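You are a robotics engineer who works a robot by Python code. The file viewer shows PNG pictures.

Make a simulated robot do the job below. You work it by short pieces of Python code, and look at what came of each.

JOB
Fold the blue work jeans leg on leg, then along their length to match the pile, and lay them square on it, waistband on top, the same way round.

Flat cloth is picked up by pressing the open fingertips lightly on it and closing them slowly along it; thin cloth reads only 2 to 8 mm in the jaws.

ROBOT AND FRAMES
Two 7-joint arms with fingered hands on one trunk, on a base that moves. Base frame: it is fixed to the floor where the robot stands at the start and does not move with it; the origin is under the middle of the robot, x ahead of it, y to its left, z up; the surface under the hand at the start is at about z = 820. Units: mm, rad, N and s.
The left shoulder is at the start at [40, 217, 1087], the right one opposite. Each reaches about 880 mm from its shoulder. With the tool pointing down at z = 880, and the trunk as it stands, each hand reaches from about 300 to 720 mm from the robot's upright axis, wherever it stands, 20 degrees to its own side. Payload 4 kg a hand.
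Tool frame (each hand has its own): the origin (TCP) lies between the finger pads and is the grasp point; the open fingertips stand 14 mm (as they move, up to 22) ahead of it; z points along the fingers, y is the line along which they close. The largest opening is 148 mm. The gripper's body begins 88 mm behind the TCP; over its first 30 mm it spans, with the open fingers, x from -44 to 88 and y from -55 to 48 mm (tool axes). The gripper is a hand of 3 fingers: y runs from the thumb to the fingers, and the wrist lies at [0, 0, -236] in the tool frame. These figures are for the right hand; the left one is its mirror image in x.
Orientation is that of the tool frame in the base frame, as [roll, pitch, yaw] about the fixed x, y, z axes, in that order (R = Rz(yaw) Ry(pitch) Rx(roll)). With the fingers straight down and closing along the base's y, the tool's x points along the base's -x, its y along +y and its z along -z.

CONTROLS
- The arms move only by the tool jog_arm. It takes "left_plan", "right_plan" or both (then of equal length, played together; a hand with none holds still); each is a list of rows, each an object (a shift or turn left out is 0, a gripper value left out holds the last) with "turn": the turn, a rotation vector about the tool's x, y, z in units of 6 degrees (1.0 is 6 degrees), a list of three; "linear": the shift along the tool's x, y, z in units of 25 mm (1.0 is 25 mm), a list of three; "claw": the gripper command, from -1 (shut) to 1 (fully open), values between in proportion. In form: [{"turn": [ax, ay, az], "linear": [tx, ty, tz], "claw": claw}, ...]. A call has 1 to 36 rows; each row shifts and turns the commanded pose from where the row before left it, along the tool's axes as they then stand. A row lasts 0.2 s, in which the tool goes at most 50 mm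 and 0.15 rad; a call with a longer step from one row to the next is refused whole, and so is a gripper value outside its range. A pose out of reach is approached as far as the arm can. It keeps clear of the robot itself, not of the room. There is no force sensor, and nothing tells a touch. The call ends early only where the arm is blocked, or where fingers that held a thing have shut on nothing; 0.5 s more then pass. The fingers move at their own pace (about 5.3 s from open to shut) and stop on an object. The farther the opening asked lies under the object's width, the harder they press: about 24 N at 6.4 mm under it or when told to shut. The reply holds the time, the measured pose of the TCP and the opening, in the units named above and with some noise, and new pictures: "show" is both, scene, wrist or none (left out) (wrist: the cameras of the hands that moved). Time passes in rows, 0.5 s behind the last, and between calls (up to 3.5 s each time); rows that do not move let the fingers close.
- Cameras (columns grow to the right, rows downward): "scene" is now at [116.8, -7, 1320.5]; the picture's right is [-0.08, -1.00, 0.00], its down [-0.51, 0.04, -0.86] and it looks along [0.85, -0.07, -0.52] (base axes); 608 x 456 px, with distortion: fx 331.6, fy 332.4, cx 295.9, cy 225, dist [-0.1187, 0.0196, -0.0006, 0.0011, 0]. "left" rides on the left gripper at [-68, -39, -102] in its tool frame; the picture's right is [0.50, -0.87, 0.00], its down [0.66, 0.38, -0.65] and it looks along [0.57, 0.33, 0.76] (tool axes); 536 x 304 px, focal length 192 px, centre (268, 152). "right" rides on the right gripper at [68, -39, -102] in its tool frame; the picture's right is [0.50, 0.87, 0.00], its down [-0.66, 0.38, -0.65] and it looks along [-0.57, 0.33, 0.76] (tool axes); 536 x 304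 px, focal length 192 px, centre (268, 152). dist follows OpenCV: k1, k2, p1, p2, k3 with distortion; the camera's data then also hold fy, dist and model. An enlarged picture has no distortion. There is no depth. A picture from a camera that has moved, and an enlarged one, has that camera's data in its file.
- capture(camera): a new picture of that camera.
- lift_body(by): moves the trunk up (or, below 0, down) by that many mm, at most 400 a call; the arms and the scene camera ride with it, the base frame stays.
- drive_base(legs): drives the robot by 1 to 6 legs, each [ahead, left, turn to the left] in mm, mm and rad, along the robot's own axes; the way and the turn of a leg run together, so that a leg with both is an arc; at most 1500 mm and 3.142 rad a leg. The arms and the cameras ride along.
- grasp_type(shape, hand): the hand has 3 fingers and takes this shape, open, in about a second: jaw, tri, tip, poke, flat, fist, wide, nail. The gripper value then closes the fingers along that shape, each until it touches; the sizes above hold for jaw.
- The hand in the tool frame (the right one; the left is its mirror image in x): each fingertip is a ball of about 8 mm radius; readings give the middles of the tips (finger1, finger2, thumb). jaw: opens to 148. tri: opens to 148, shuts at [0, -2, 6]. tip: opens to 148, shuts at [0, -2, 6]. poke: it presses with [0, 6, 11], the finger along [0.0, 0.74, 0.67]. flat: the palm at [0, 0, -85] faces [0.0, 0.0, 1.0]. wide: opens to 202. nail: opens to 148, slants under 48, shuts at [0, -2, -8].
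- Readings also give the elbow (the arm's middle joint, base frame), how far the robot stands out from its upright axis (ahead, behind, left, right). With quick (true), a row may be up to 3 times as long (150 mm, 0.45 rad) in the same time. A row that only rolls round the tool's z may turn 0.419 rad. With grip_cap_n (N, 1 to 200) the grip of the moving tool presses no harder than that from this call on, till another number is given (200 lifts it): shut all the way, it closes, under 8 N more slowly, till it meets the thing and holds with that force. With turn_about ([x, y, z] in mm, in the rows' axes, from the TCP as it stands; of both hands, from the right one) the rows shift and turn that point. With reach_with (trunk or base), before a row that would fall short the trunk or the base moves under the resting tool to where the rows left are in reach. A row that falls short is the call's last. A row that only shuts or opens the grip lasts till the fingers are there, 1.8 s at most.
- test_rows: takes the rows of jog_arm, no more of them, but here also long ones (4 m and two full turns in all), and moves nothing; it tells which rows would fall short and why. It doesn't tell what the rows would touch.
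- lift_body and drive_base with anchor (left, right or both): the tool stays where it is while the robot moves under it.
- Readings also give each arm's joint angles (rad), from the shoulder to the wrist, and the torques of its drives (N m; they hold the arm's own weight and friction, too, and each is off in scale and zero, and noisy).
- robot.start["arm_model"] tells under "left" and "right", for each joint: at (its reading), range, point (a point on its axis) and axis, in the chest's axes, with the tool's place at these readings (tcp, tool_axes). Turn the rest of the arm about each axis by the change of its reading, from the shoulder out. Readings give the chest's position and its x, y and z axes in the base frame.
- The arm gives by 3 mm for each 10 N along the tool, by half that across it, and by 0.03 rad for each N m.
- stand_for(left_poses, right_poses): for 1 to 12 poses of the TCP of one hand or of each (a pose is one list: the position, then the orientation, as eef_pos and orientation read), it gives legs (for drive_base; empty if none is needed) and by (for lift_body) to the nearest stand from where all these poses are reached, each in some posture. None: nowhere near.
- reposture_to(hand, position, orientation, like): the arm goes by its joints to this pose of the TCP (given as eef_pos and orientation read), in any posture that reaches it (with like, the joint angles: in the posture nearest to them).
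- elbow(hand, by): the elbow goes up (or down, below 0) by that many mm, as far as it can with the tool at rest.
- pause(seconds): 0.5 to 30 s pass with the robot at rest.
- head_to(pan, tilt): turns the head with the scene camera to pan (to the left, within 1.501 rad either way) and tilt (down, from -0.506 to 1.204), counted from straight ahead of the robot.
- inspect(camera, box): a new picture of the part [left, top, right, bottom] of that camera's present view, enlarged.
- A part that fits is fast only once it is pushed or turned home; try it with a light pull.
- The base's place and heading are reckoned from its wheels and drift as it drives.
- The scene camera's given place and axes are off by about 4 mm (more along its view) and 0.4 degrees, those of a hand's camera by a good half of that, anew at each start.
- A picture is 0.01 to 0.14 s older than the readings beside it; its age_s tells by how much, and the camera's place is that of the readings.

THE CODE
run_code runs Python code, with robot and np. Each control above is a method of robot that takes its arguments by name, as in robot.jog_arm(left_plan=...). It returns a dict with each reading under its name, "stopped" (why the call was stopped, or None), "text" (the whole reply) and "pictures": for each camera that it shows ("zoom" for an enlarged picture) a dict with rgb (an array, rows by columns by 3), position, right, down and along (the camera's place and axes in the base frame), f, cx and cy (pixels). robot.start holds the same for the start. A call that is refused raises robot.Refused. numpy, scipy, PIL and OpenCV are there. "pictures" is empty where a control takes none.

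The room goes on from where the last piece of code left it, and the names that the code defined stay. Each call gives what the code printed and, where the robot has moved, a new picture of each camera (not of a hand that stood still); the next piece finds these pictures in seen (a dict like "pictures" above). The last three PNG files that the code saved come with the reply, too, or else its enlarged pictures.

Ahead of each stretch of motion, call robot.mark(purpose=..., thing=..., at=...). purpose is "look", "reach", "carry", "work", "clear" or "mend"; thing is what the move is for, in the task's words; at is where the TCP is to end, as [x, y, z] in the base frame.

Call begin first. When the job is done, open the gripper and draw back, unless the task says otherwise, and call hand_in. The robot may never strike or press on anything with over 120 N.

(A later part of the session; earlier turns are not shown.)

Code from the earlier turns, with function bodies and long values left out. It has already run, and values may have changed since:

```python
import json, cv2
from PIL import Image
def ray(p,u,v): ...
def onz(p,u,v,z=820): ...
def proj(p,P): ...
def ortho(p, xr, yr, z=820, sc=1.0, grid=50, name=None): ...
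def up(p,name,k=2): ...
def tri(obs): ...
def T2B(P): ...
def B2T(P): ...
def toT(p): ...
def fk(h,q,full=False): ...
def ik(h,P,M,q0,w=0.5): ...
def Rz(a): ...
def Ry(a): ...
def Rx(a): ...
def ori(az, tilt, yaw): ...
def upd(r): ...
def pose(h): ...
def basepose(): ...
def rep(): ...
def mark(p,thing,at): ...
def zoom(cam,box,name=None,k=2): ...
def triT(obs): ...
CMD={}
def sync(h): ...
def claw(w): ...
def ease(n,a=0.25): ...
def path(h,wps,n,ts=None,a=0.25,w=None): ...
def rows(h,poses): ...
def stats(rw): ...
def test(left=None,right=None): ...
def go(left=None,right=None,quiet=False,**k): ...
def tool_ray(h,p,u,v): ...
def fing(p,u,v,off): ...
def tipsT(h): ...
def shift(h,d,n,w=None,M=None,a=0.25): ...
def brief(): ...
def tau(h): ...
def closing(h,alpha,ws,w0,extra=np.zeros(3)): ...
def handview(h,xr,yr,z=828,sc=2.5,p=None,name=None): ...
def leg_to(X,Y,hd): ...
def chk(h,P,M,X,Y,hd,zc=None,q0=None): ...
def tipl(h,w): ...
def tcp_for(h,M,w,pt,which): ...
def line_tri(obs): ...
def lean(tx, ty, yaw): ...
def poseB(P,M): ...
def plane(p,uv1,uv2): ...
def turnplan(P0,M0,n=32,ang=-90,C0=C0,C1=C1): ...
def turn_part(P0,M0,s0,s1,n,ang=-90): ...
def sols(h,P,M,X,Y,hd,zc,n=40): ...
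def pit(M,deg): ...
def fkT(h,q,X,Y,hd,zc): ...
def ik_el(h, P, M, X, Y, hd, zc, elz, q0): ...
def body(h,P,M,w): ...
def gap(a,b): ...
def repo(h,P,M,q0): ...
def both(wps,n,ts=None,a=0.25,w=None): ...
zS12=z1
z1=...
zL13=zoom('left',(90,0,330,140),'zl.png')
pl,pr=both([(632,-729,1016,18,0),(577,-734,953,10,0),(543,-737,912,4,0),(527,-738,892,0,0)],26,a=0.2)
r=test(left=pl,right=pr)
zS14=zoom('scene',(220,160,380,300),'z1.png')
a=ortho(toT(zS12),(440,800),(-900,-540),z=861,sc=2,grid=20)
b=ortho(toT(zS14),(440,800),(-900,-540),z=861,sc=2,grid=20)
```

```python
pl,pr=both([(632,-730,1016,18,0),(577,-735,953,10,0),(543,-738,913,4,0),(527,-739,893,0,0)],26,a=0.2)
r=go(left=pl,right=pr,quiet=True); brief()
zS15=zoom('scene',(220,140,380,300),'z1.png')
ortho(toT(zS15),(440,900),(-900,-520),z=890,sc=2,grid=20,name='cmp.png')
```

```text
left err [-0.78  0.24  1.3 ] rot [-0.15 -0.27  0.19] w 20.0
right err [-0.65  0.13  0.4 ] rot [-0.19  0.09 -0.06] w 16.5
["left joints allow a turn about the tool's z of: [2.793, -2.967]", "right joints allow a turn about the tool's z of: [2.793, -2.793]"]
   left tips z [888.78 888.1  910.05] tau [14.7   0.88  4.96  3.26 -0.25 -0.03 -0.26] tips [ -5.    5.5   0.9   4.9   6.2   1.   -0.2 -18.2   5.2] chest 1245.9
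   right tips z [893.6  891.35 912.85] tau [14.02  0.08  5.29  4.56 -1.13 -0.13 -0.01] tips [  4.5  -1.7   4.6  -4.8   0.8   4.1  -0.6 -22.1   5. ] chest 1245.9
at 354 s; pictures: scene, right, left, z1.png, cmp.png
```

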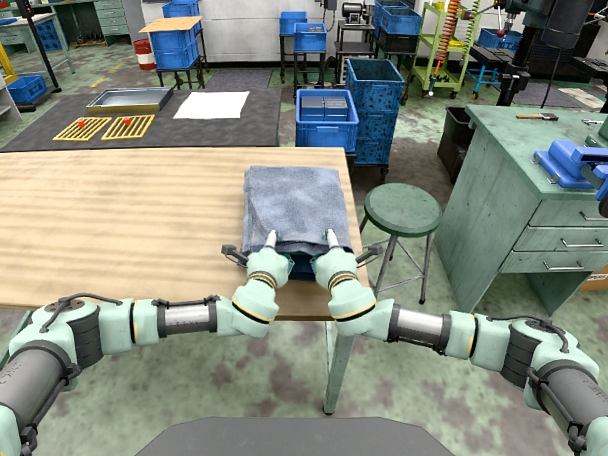

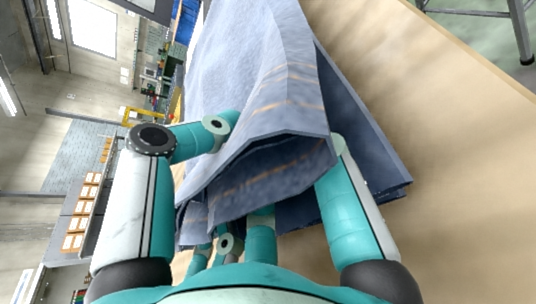

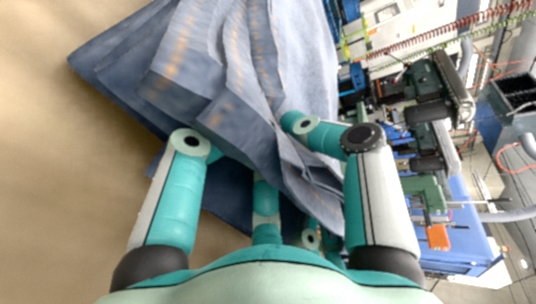

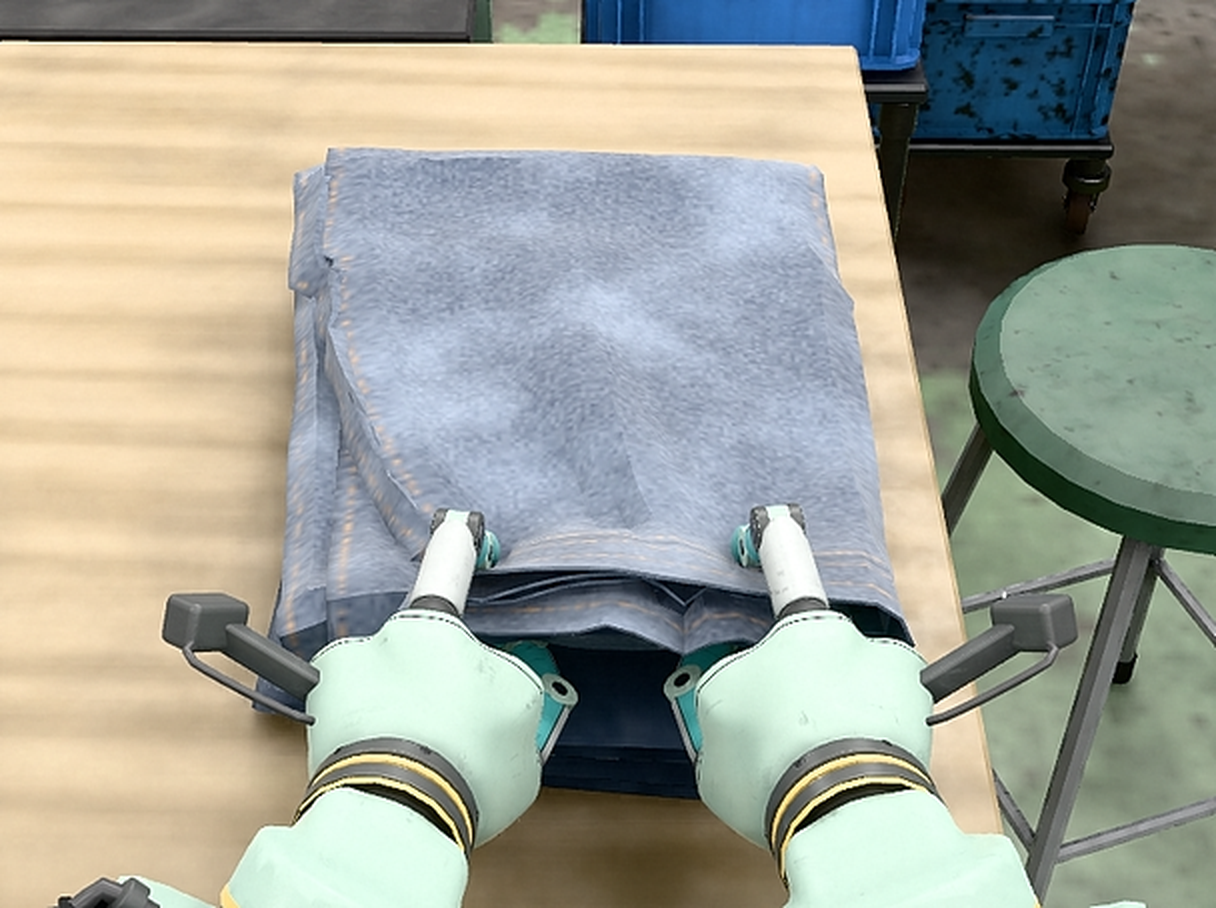

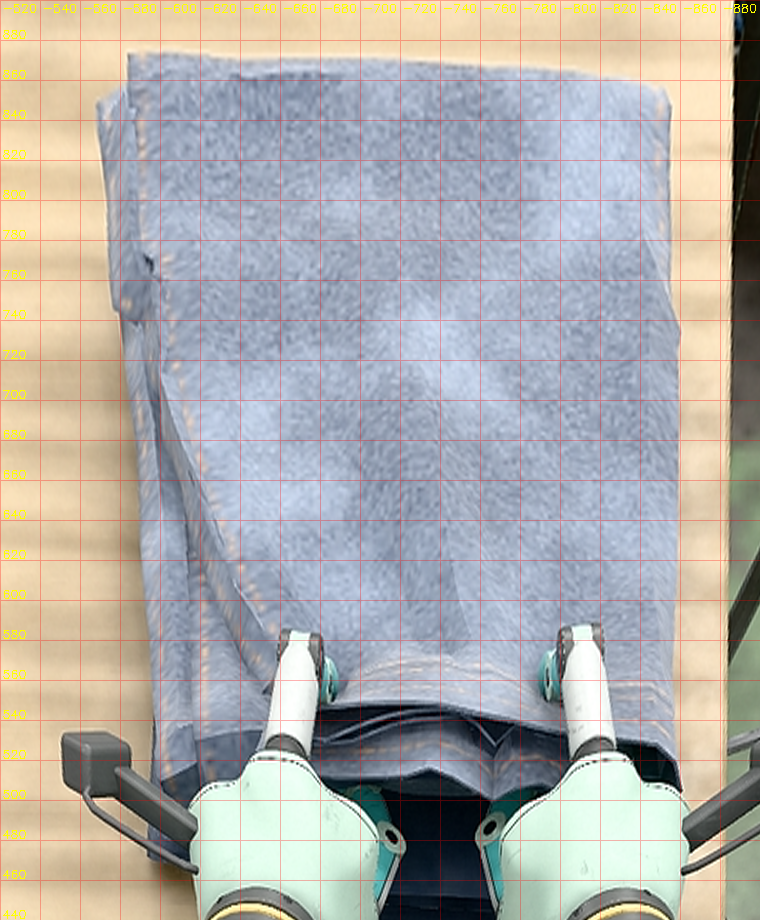

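```python
pl,pr=both([(520,-731,893,0,0)],6)
r=go(left=pl,right=pr,quiet=True); brief()
zS16=zoom('scene',(220,140,380,300),'z1.png')
im=ortho(toT(zS16),(440,900),(-900,-520),z=890,sc=2,grid=20)
PILE=[(854,-575),(854,-815),(843,-831),(744,-845),(474,-850),(478,-656),(506,-654),(510,-594),(750,-580)]
cv2.polylines(im,[np.array([((-520-y)*2,(900-x)*2) for x,y in PILE],np.int32)],True,(0,255,0),1)
Image.fromarray(im).save('cmp.png')
```

```text
left err [ 0.09 -0.56  0.7 ] rot [-0.15 -0.27  0.07] w 20.0
right err [-0.83 -0.15  0.  ] rot [-0.19  0.09 -0.06] w 16.5
["left joints allow a turn about the tool's z of: [2.793, -2.967]", "right joints allow a turn about the tool's z of: [2.618, -2.793]"]
   left tips z [888.18 887.5  909.45] tau [13.84  2.68  4.92  3.75  0.   -0.22 -0.31] tips [ -5.    5.5   0.9   4.9   6.2   1.   -0.2 -18.2   5.2] chest 1246.4
   right tips z [893.2  890.95 912.45] tau [14.25 -0.69  5.4   4.6  -1.22  0.01 -0.03] tips [  4.5  -1.7   4.6  -4.8   0.8   4.1  -0.6 -22.1   5. ] chest 1246.4
at 357 s; pictures: scene, right, left, z1.png, cmp.png
```

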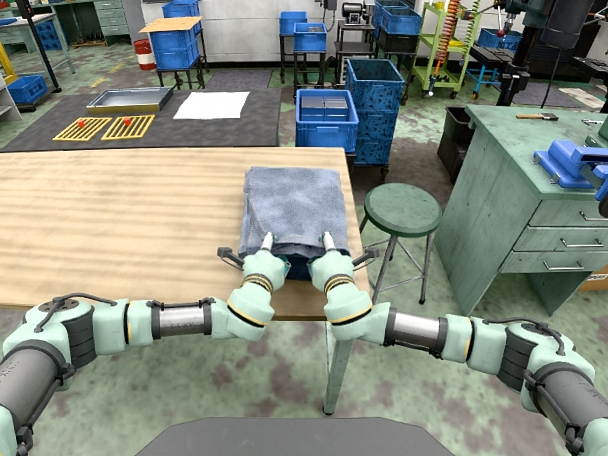

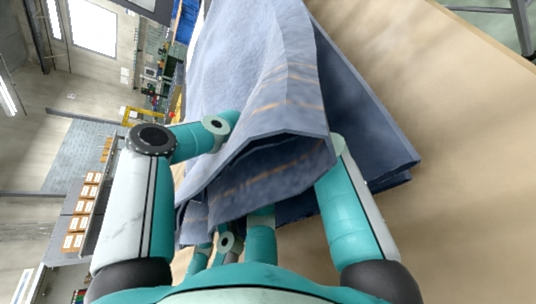

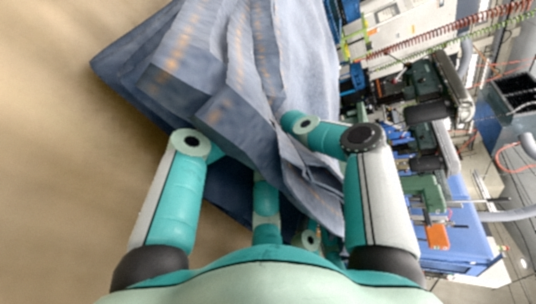

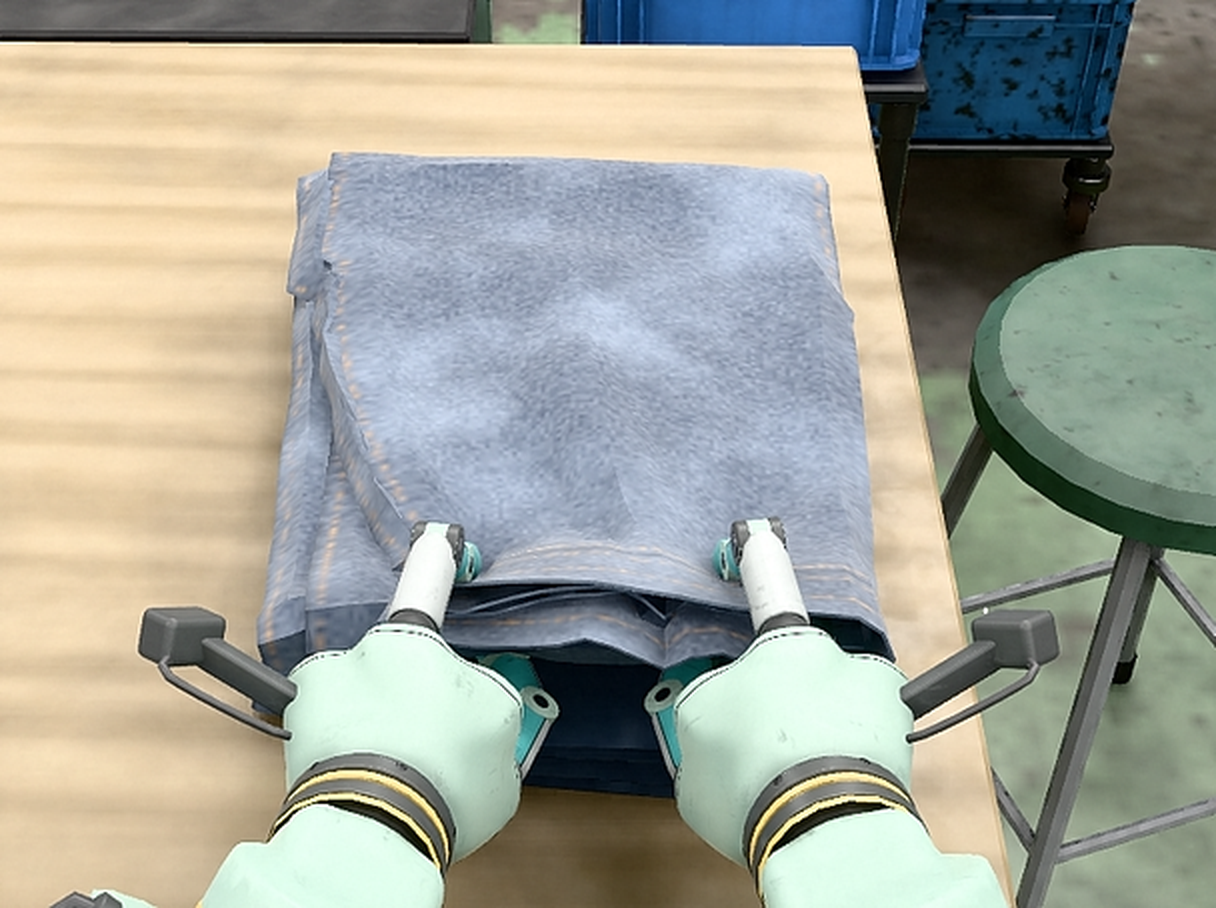

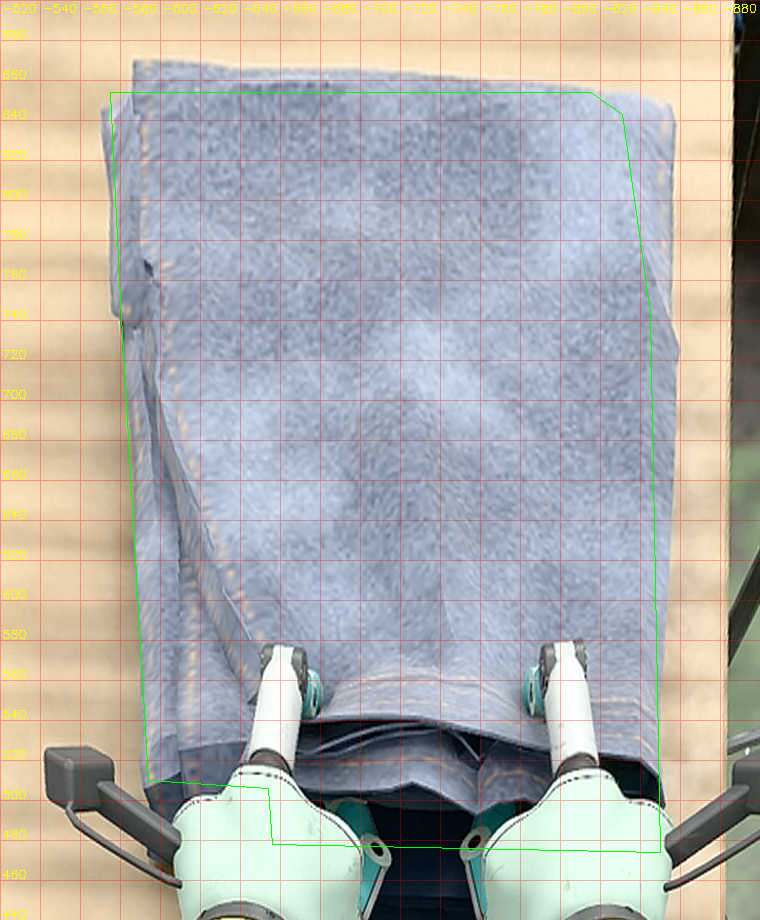

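```python
PL,ML_,_=CMD['left']; PR,MR_,_=CMD['right']
ws=np.linspace(22,62,8); dz=np.linspace(0.5,6,8)
pl=[(PL+[0,0,d],ML_,w) for w,d in zip(ws,dz)]+[(PL+[0,0,6],ML_,62)]*2
pr=[(PR+[0,0,d],MR_,w) for w,d in zip(ws,dz)]+[(PR+[0,0,6],MR_,62)]*2
sv=dict(CMD); CMD['left']=list(pl[-1]); CMD['right']=list(pr[-1])
pl2=path('left',[(PL+[-35,0,4],ML_),(PL+[-82,2,2],ML_)],16,w=62); pr2=path('right',[(PR+[-35,0,4],MR_),(PR+[-82,-2,2],MR_)],16,w=62)
CMD.update(sv)
r=test(left=pl+pl2,right=pr+pr2)
if 'every row is in reach' in r['text']:
    mark("clear","folded jeans",(438,-731,895))
    r=go(left=pl,right=pr,quiet=True); brief()
    zS17=zoom('scene',(220,140,380,300),'z1.png')
```

```text
{'left_plan': (np.float64(6.8), np.float64(0.0)), 'right_plan': (np.float64(6.8), np.float64(0.0))}
every row is in reach
left fingertips at the last pose, as now bent (base frame): [[379.0, -700.0, 888.0], [377.0, -710.0, 888.0], [389.0, -707.0, 910.0]]
right fingertips at the last pose, as now bent (base frame): [[374.0, -830.0, 894.0], [373.0, -820.0, 893.0], [381.0, -825.0, 914.0]]
left err [-0.93 -0.34  4.3 ] rot [-0.06 -0.39  0.07] w 64.5
right err [-0.02  0.92  4.6 ] rot [-0.09 -0.18 -0.11] w 65.3
["left joints allow a turn about the tool's z of: [2.793, -2.967]", "right joints allow a turn about the tool's z of: [2.618, -2.793]"]
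   left tips z [881.31 881.16 937.39] tau [10.87  2.92  3.14  1.97  1.11  0.22 -0.28] tips [-37.7  21.1   6.2  37.5  21.1   6.7   0.  -37.7   6.1] chest 1246.4
   right tips z [881.85 881.45 938.99] tau [ 8.7   1.04  2.2   2.63  0.97  0.23 -0.06] tips [ 36.9  20.8   6.6 -37.3  21.2   6.2   0.1 -39.2   6.3] chest 1246.4
at 361 s; pictures: scene, right, left, z1.png
```

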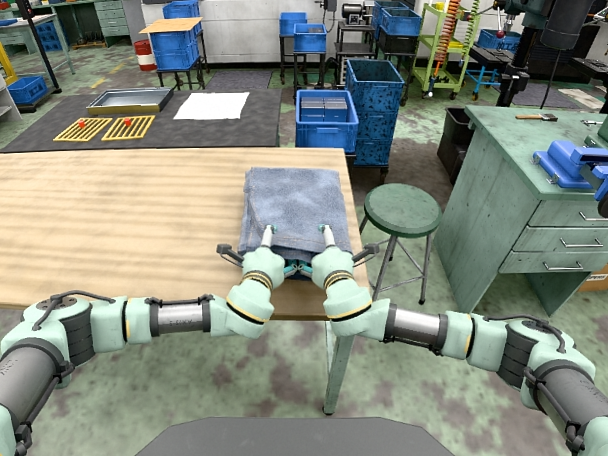

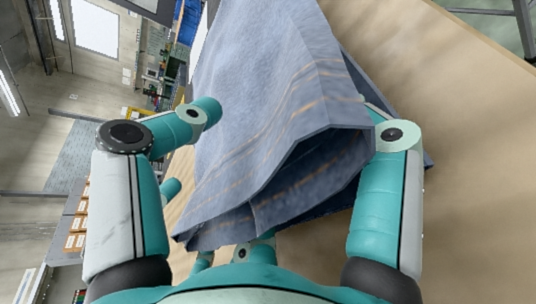

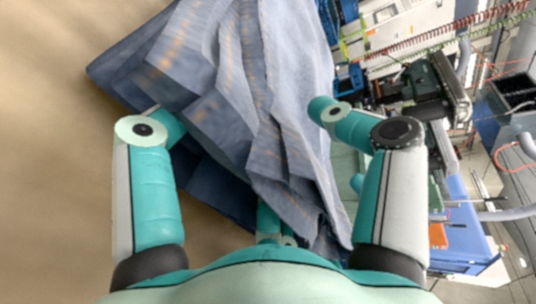

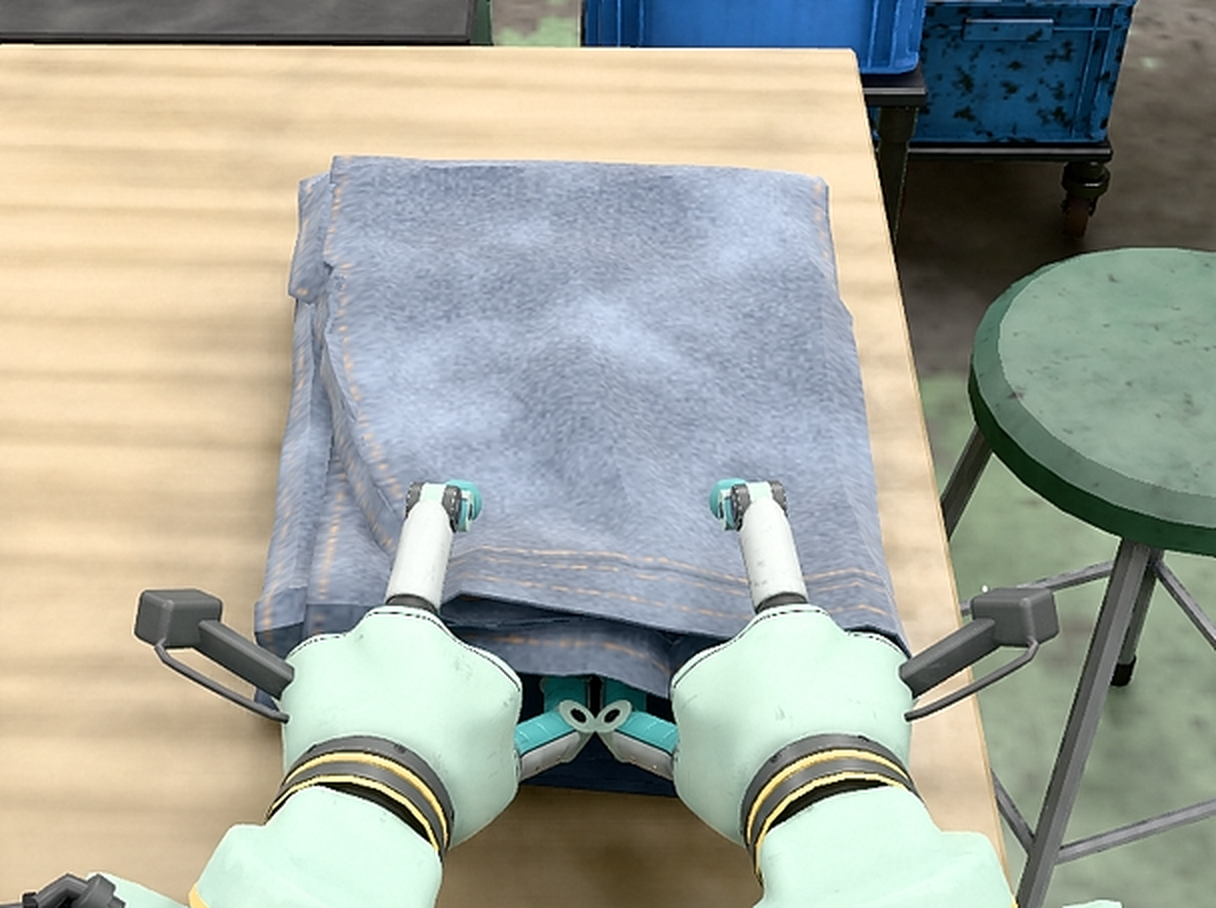

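```python
PL,ML_,_=CMD['left']; PR,MR_,_=CMD['right']
pl2=path('left',[(PL+[-1,3,7],ML_),(PL+[-38,5,7.5],ML_),(PL+[-84,8,7],ML_)],20,w=62,ts=[0,0.13,0.52,1],a=0.15)
pr2=path('right',[(PR+[-1,-3,7],MR_),(PR+[-38,-5,7.5],MR_),(PR+[-84,-8,7],MR_)],20,w=62,ts=[0,0.13,0.52,1],a=0.15)
r=test(left=pl2,right=pr2)
if 'every row is in reach' in r['text']:
    r=go(left=pl2,right=pr2,quiet=True); brief()
    zS18=zoom('scene',(220,140,380,300),'z1.png')
```

```text
{'left_plan': (np.float64(7.1), np.float64(0.0)), 'right_plan': (np.float64(7.1), np.float64(0.0))}
every row is in reach
left fingertips at the last pose, as now bent (base frame): [[385.0, -662.0, 883.0], [369.0, -735.0, 883.0], [395.0, -703.0, 940.0]]
right fingertips at the last pose, as now bent (base frame): [[368.0, -868.0, 884.0], [364.0, -794.0, 884.0], [385.0, -830.0, 941.0]]
left err [-0.18  0.54 -0.9 ] rot [-0.02 -0.17  0.07] w 60.8
right err [-0.73  0.71 -0.5 ] rot [-0.13  0.1  -0.06] w 61.8
["left joints allow a turn about the tool's z of: [2.967, -3.142]", "right joints allow a turn about the tool's z of: [2.793, -2.967]"]
   left tips z [885.29 884.7  939.12] tau [13.88  1.71  5.2   4.22 -0.79 -0.28 -0.27] tips [-33.6  19.1   5.3  33.8  19.5   6.    0.  -37.7   6.1] chest 1246.2
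   right tips z [884.7  885.54 940.8 ] tau [11.73  1.22  4.8   4.98 -0.96 -0.17 -0.07] tips [ 34.4  19.9   6.3 -33.9  19.1   5.6   0.1 -39.2   6.3] chest 1246.2
at 366 s; pictures: scene, right, left, z1.png
```

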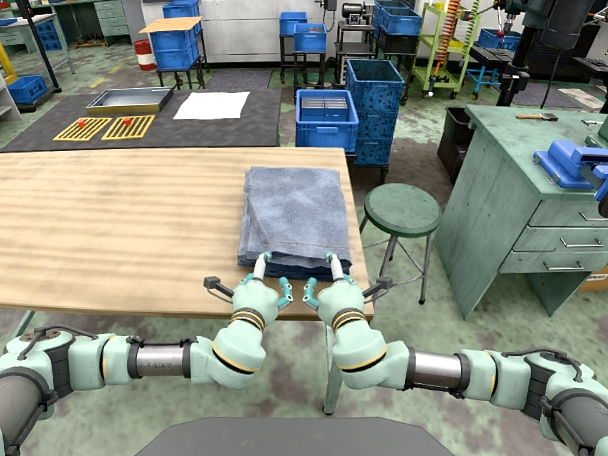

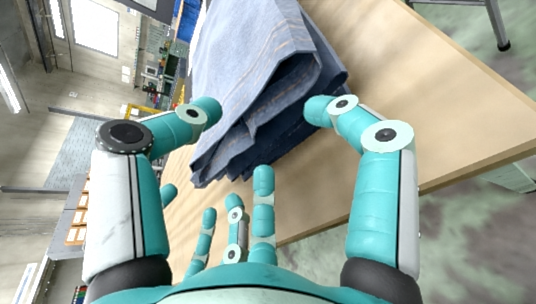

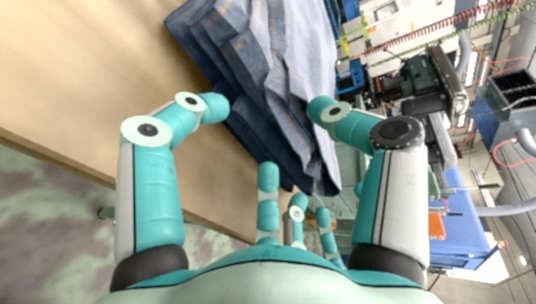

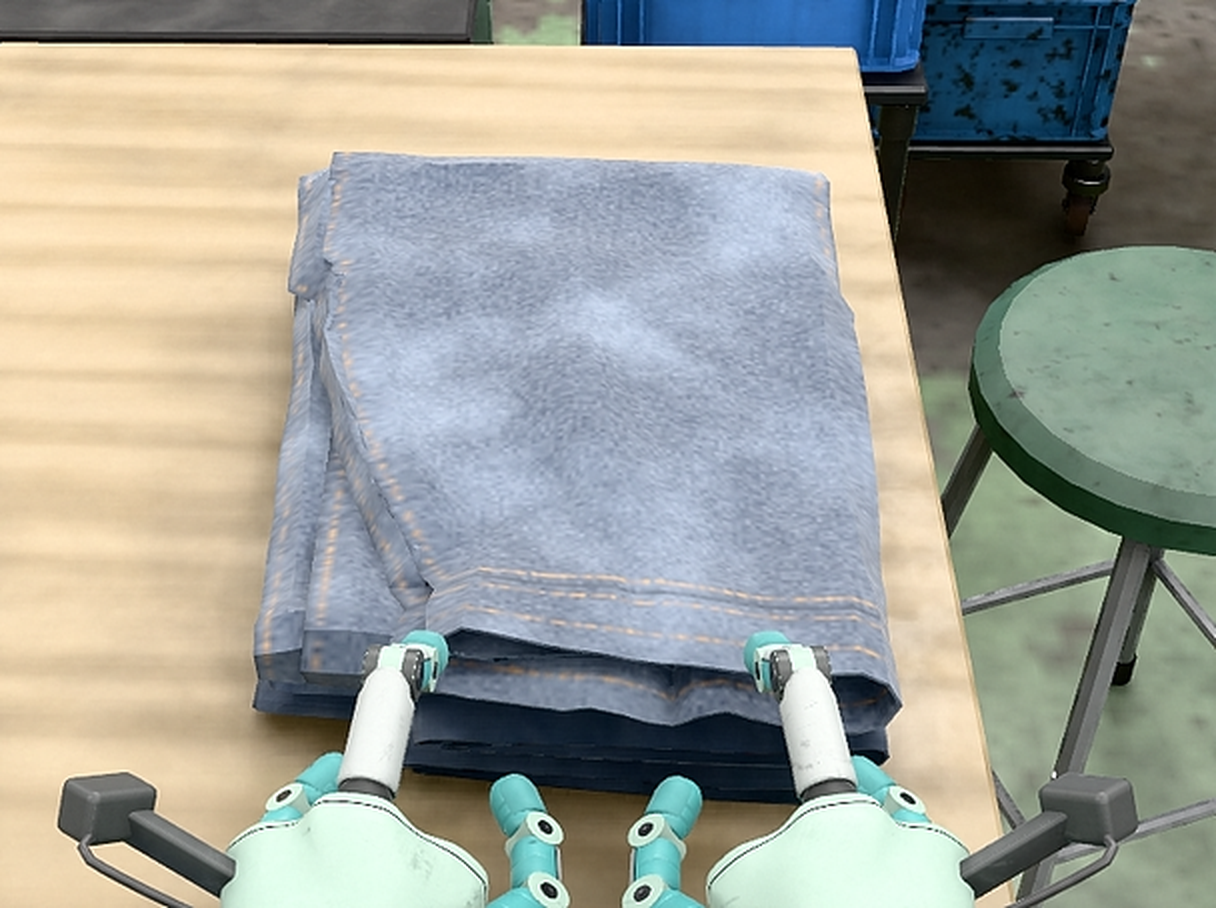

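```python
zL18=zoom('left',(140,0,380,210),'zl.png'); zR18=zoom('right',(160,0,400,210),'zr.png')
ims=[]
for z_ in (880,897):
    im=ortho(toT(zS18),(440,900),(-900,-520),z=z_,sc=2,grid=20)
    cv2.polylines(im,[np.array([((-520-y)*2,(900-x)*2) for x,y in PILE],np.int32)],True,(0,255,0),1); ims.append(im)
Image.fromarray(np.hstack(ims)).save('cmp.png')
```

```text
at 366 s; pictures: zl.png, zr.png, cmp.png
```

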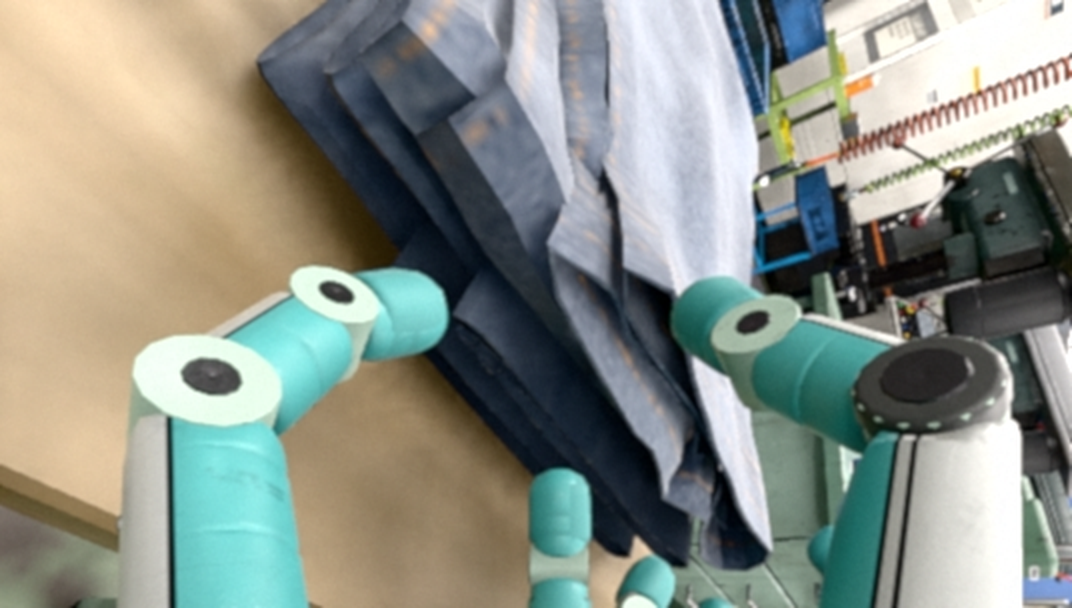

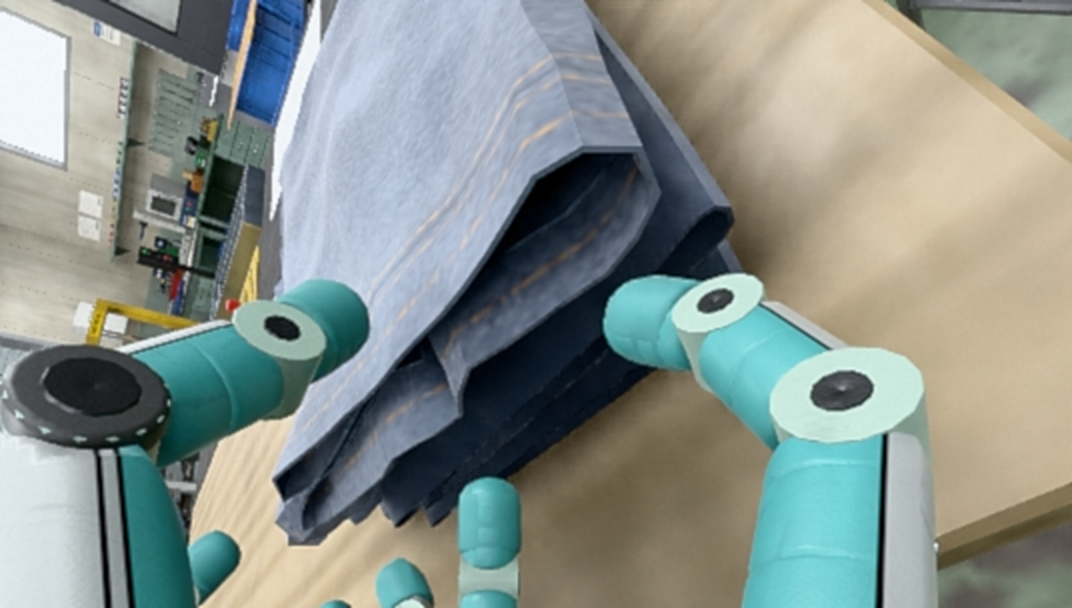

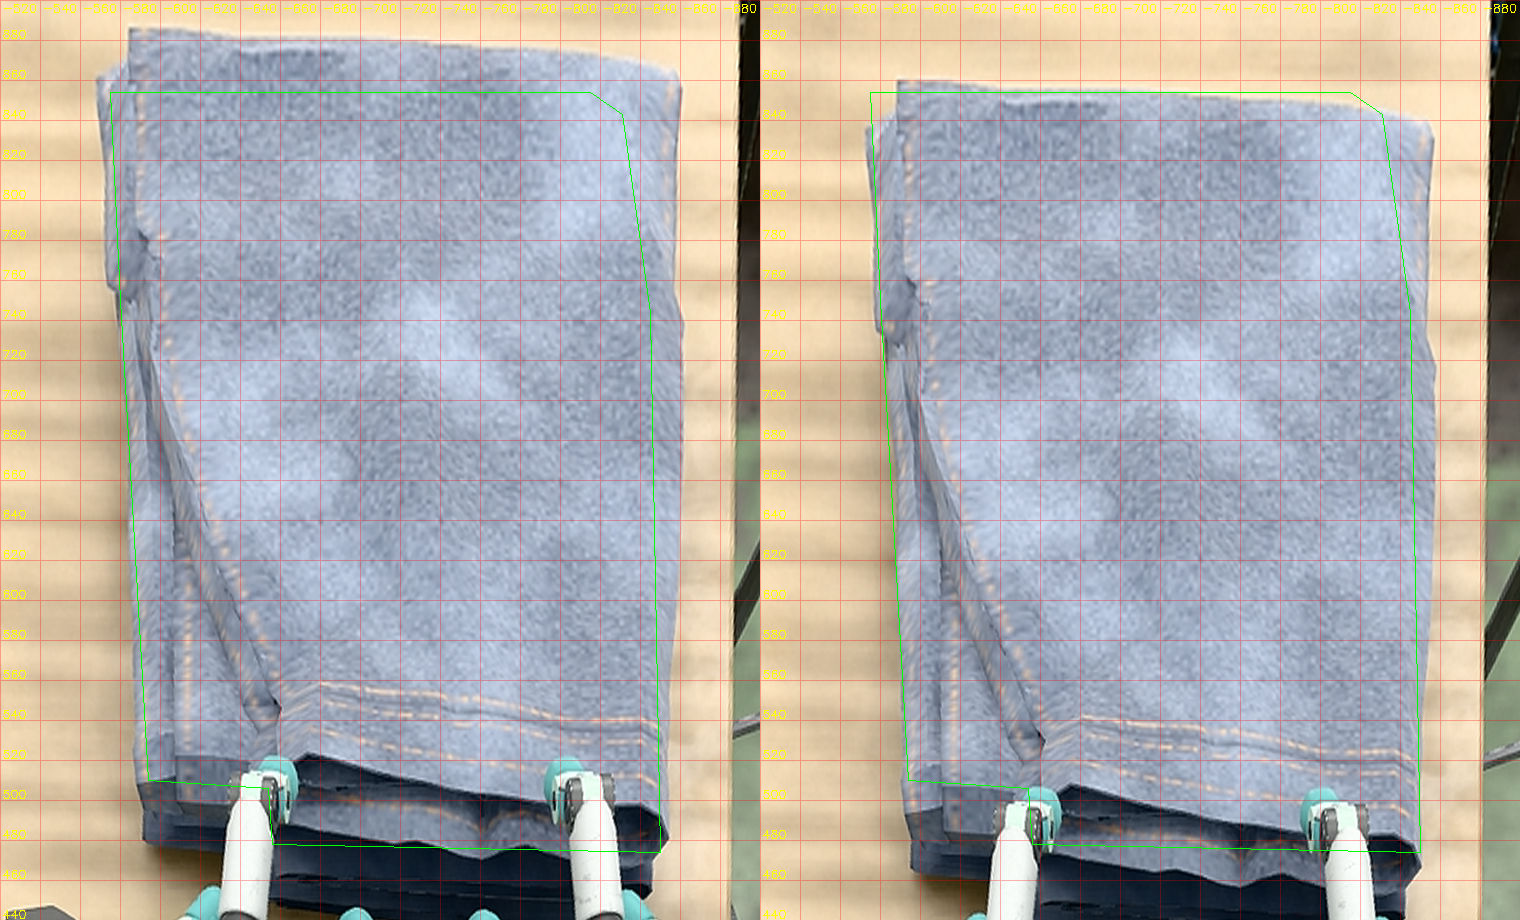

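```python
PL,ML_,_=CMD['left']; PR,MR_,_=CMD['right']
ww=list(np.r_[[62]*5,np.linspace(62,148,15),[148]*2])
pl=path('left',[(PL+[-18,35,28],ML_),(PL+[-40,135,130],ori(-20,55,90))],22,w=ww)
pr=path('right',[(PR+[-18,-35,28],MR_),(PR+[-40,-135,130],ori(20,55,90))],22,w=ww)
r=test(left=pl,right=pr)
if 'every row is in reach' in r['text']:
    mark("clear","folded jeans",pl[-1][0])
    r=go(left=pl,right=pr,quiet=True); brief()
    zS19=zoom('scene',(215,140,385,305),'z1.png')
    ims=[]
    for z_ in (880,897):
        im=ortho(toT(zS19),(440,900),(-900,-520),z=z_,sc=2,grid=20)
        cv2.polylines(im,[np.array([((-520-y)*2,(900-x)*2) for x,y in PILE],np.int32)],True,(0,255,0),1); ims.append(im)
    Image.fromarray(np.hstack(ims)).save('cmp.png')
```

```text
{'left_plan': (np.float64(11.9), np.float64(0.029)), 'right_plan': (np.float64(11.9), np.float64(0.029))}
every row is in reach
left fingertips at the last pose, as now bent (base frame): [[358.0, -528.0, 1016.0], [329.0, -589.0, 1015.0], [373.0, -572.0, 1063.0]]
right fingertips at the last pose, as now bent (base frame): [[318.0, -996.0, 1017.0], [301.0, -931.0, 1016.0], [342.0, -955.0, 1064.0]]
left err [-0.32  0.02 -1.1 ] rot [ 0.05 -0.36  0.15] w 148.0
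right err [-0.75  0.84 -0.5 ] rot [ 0.03 -0.09 -0.37] w 148.0
["left joints allow a turn about the tool's z of: [2.094, -5.585]", "right joints allow a turn about the tool's z of: [5.585, -1.92]"]
   left tips z [ 997.4   997.11 1098.57] tau [12.38  4.43  6.46  2.11 -0.42  0.06 -0.4 ] tips [-70.8  41.5   6.3  71.5  41.2   6.5   0.1 -81.5   5.9] chest 1246.2
   right tips z [ 998.3   998.92 1098.97] tau [10.93  4.59  6.01  2.68 -0.65  0.17 -0.11] tips [ 70.7  41.1   6.1 -71.1  40.7   5.6   0.3 -82.    6.6] chest 1246.2
at 371 s; pictures: scene, right, left, z1.png, cmp.png
```

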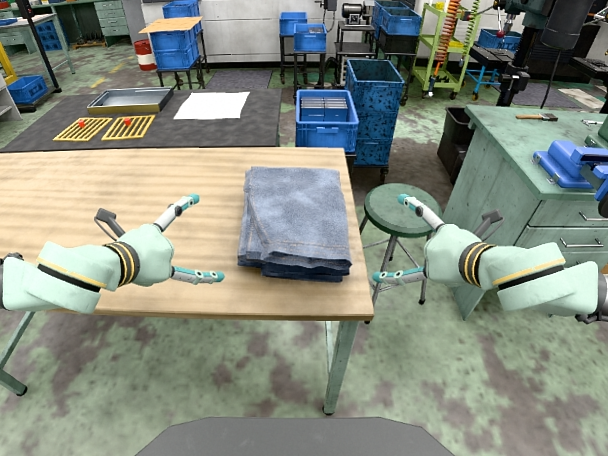

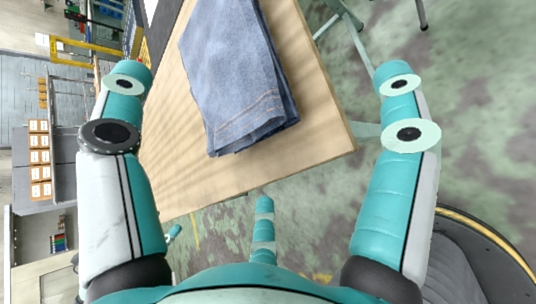

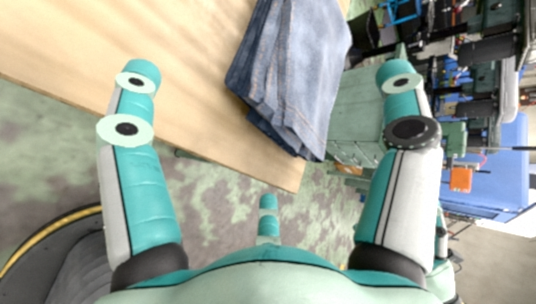

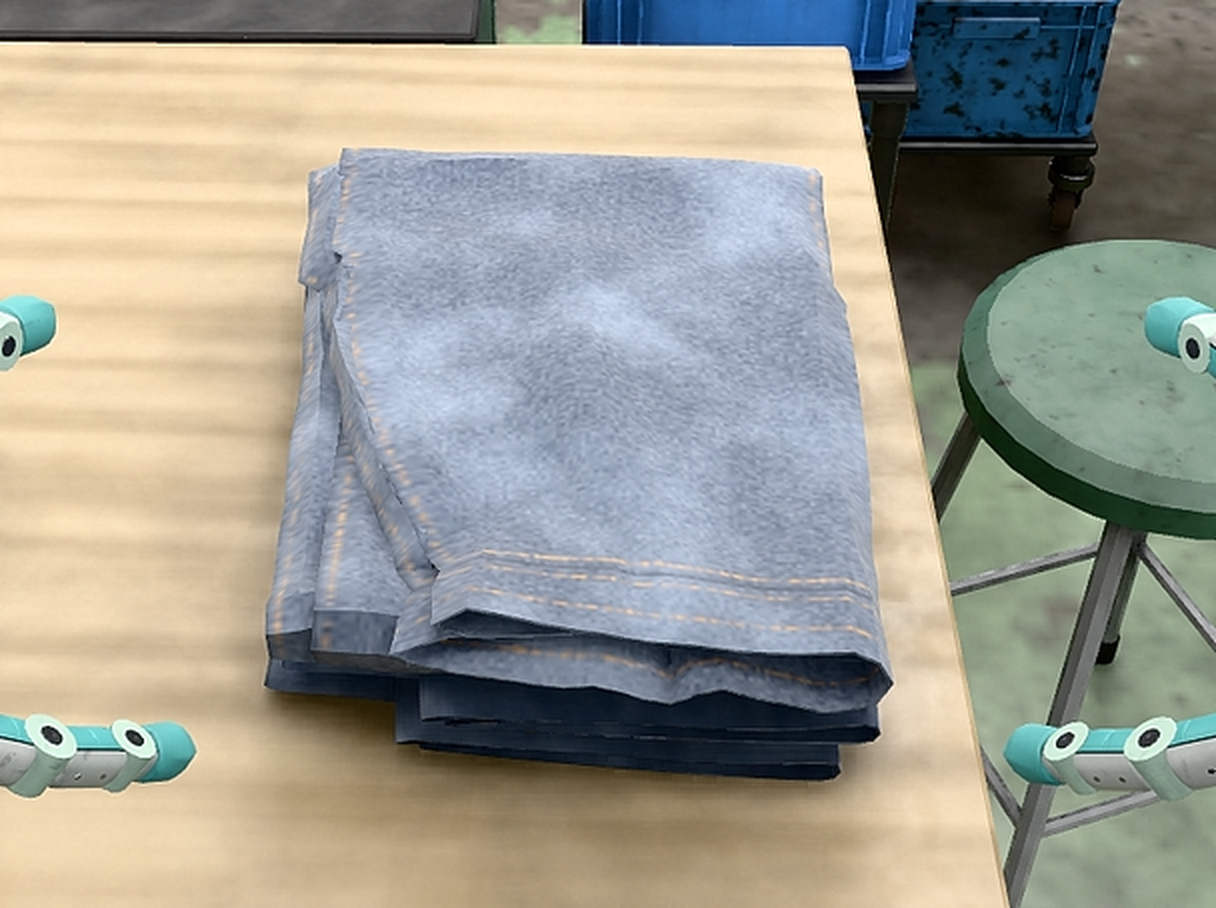

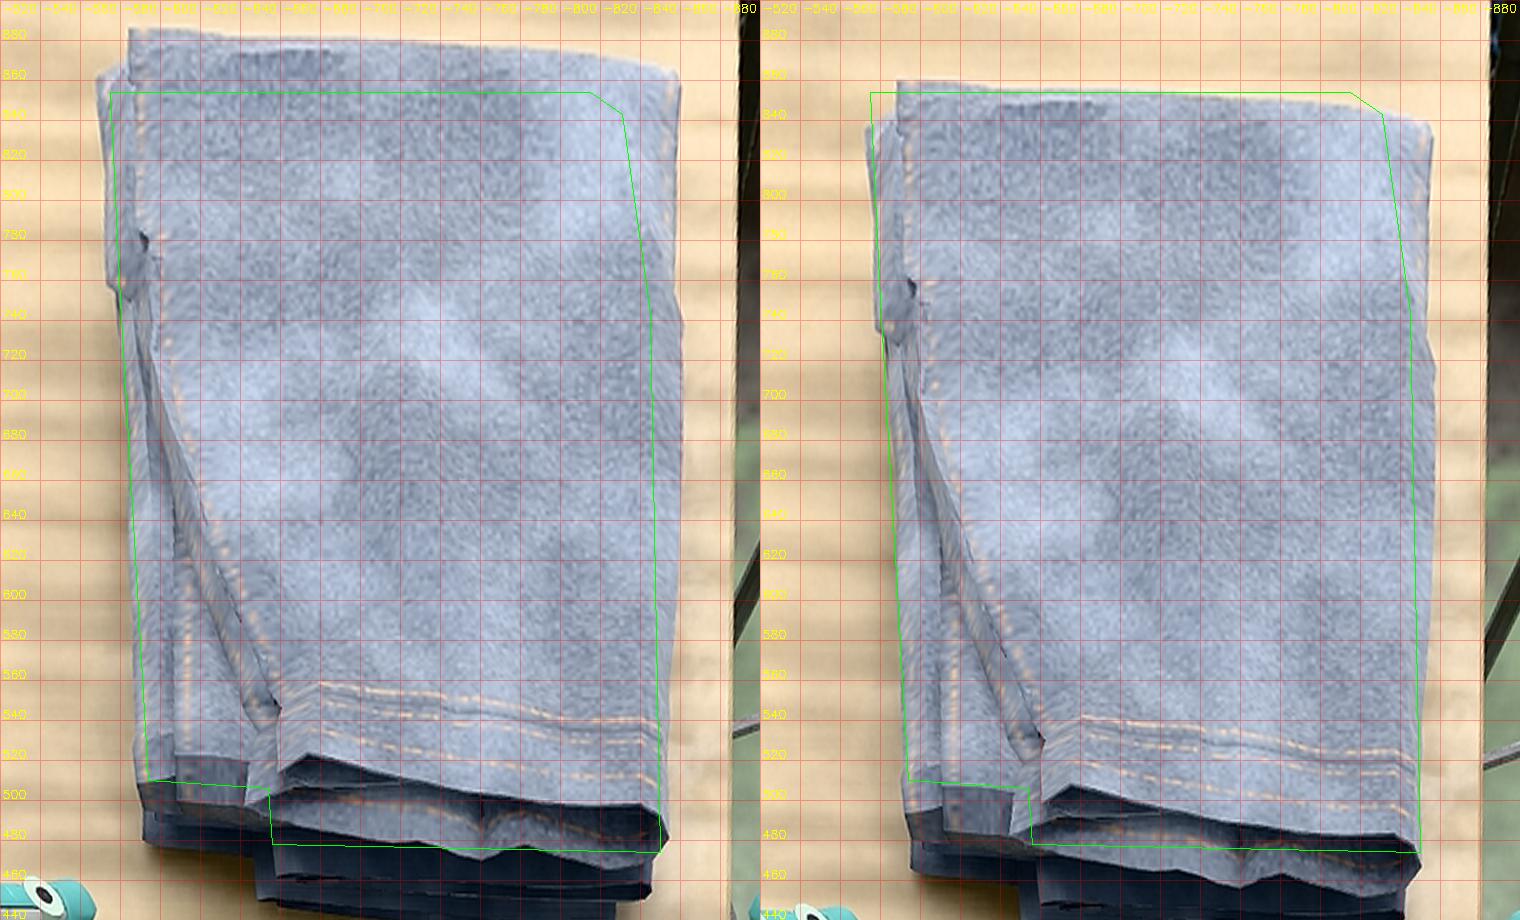

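```python
zoom('left',(200,0,380,175),'zl.png'); zoom('right',(150,0,330,175),'zr.png')
```

```text
at 371 s; pictures: zl.png, zr.png
```

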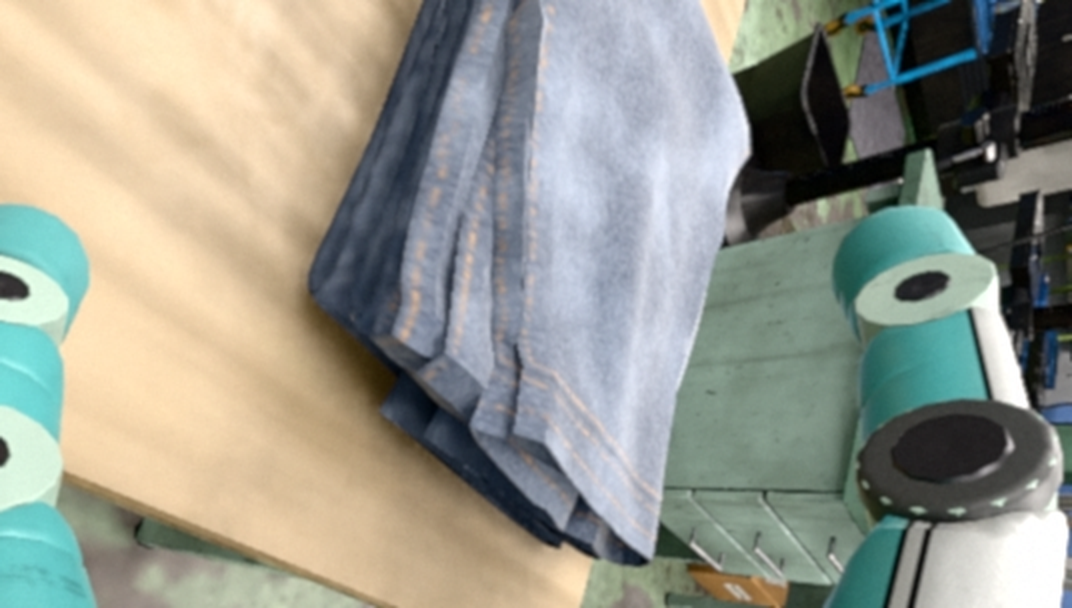

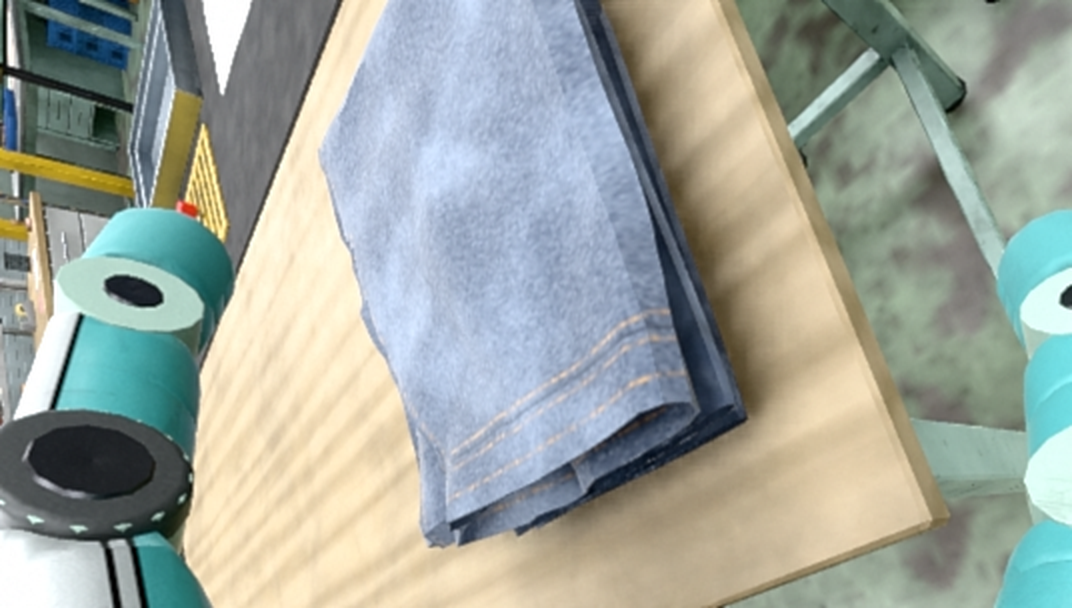

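Request:
hand_in()

```text
Handed in.
```

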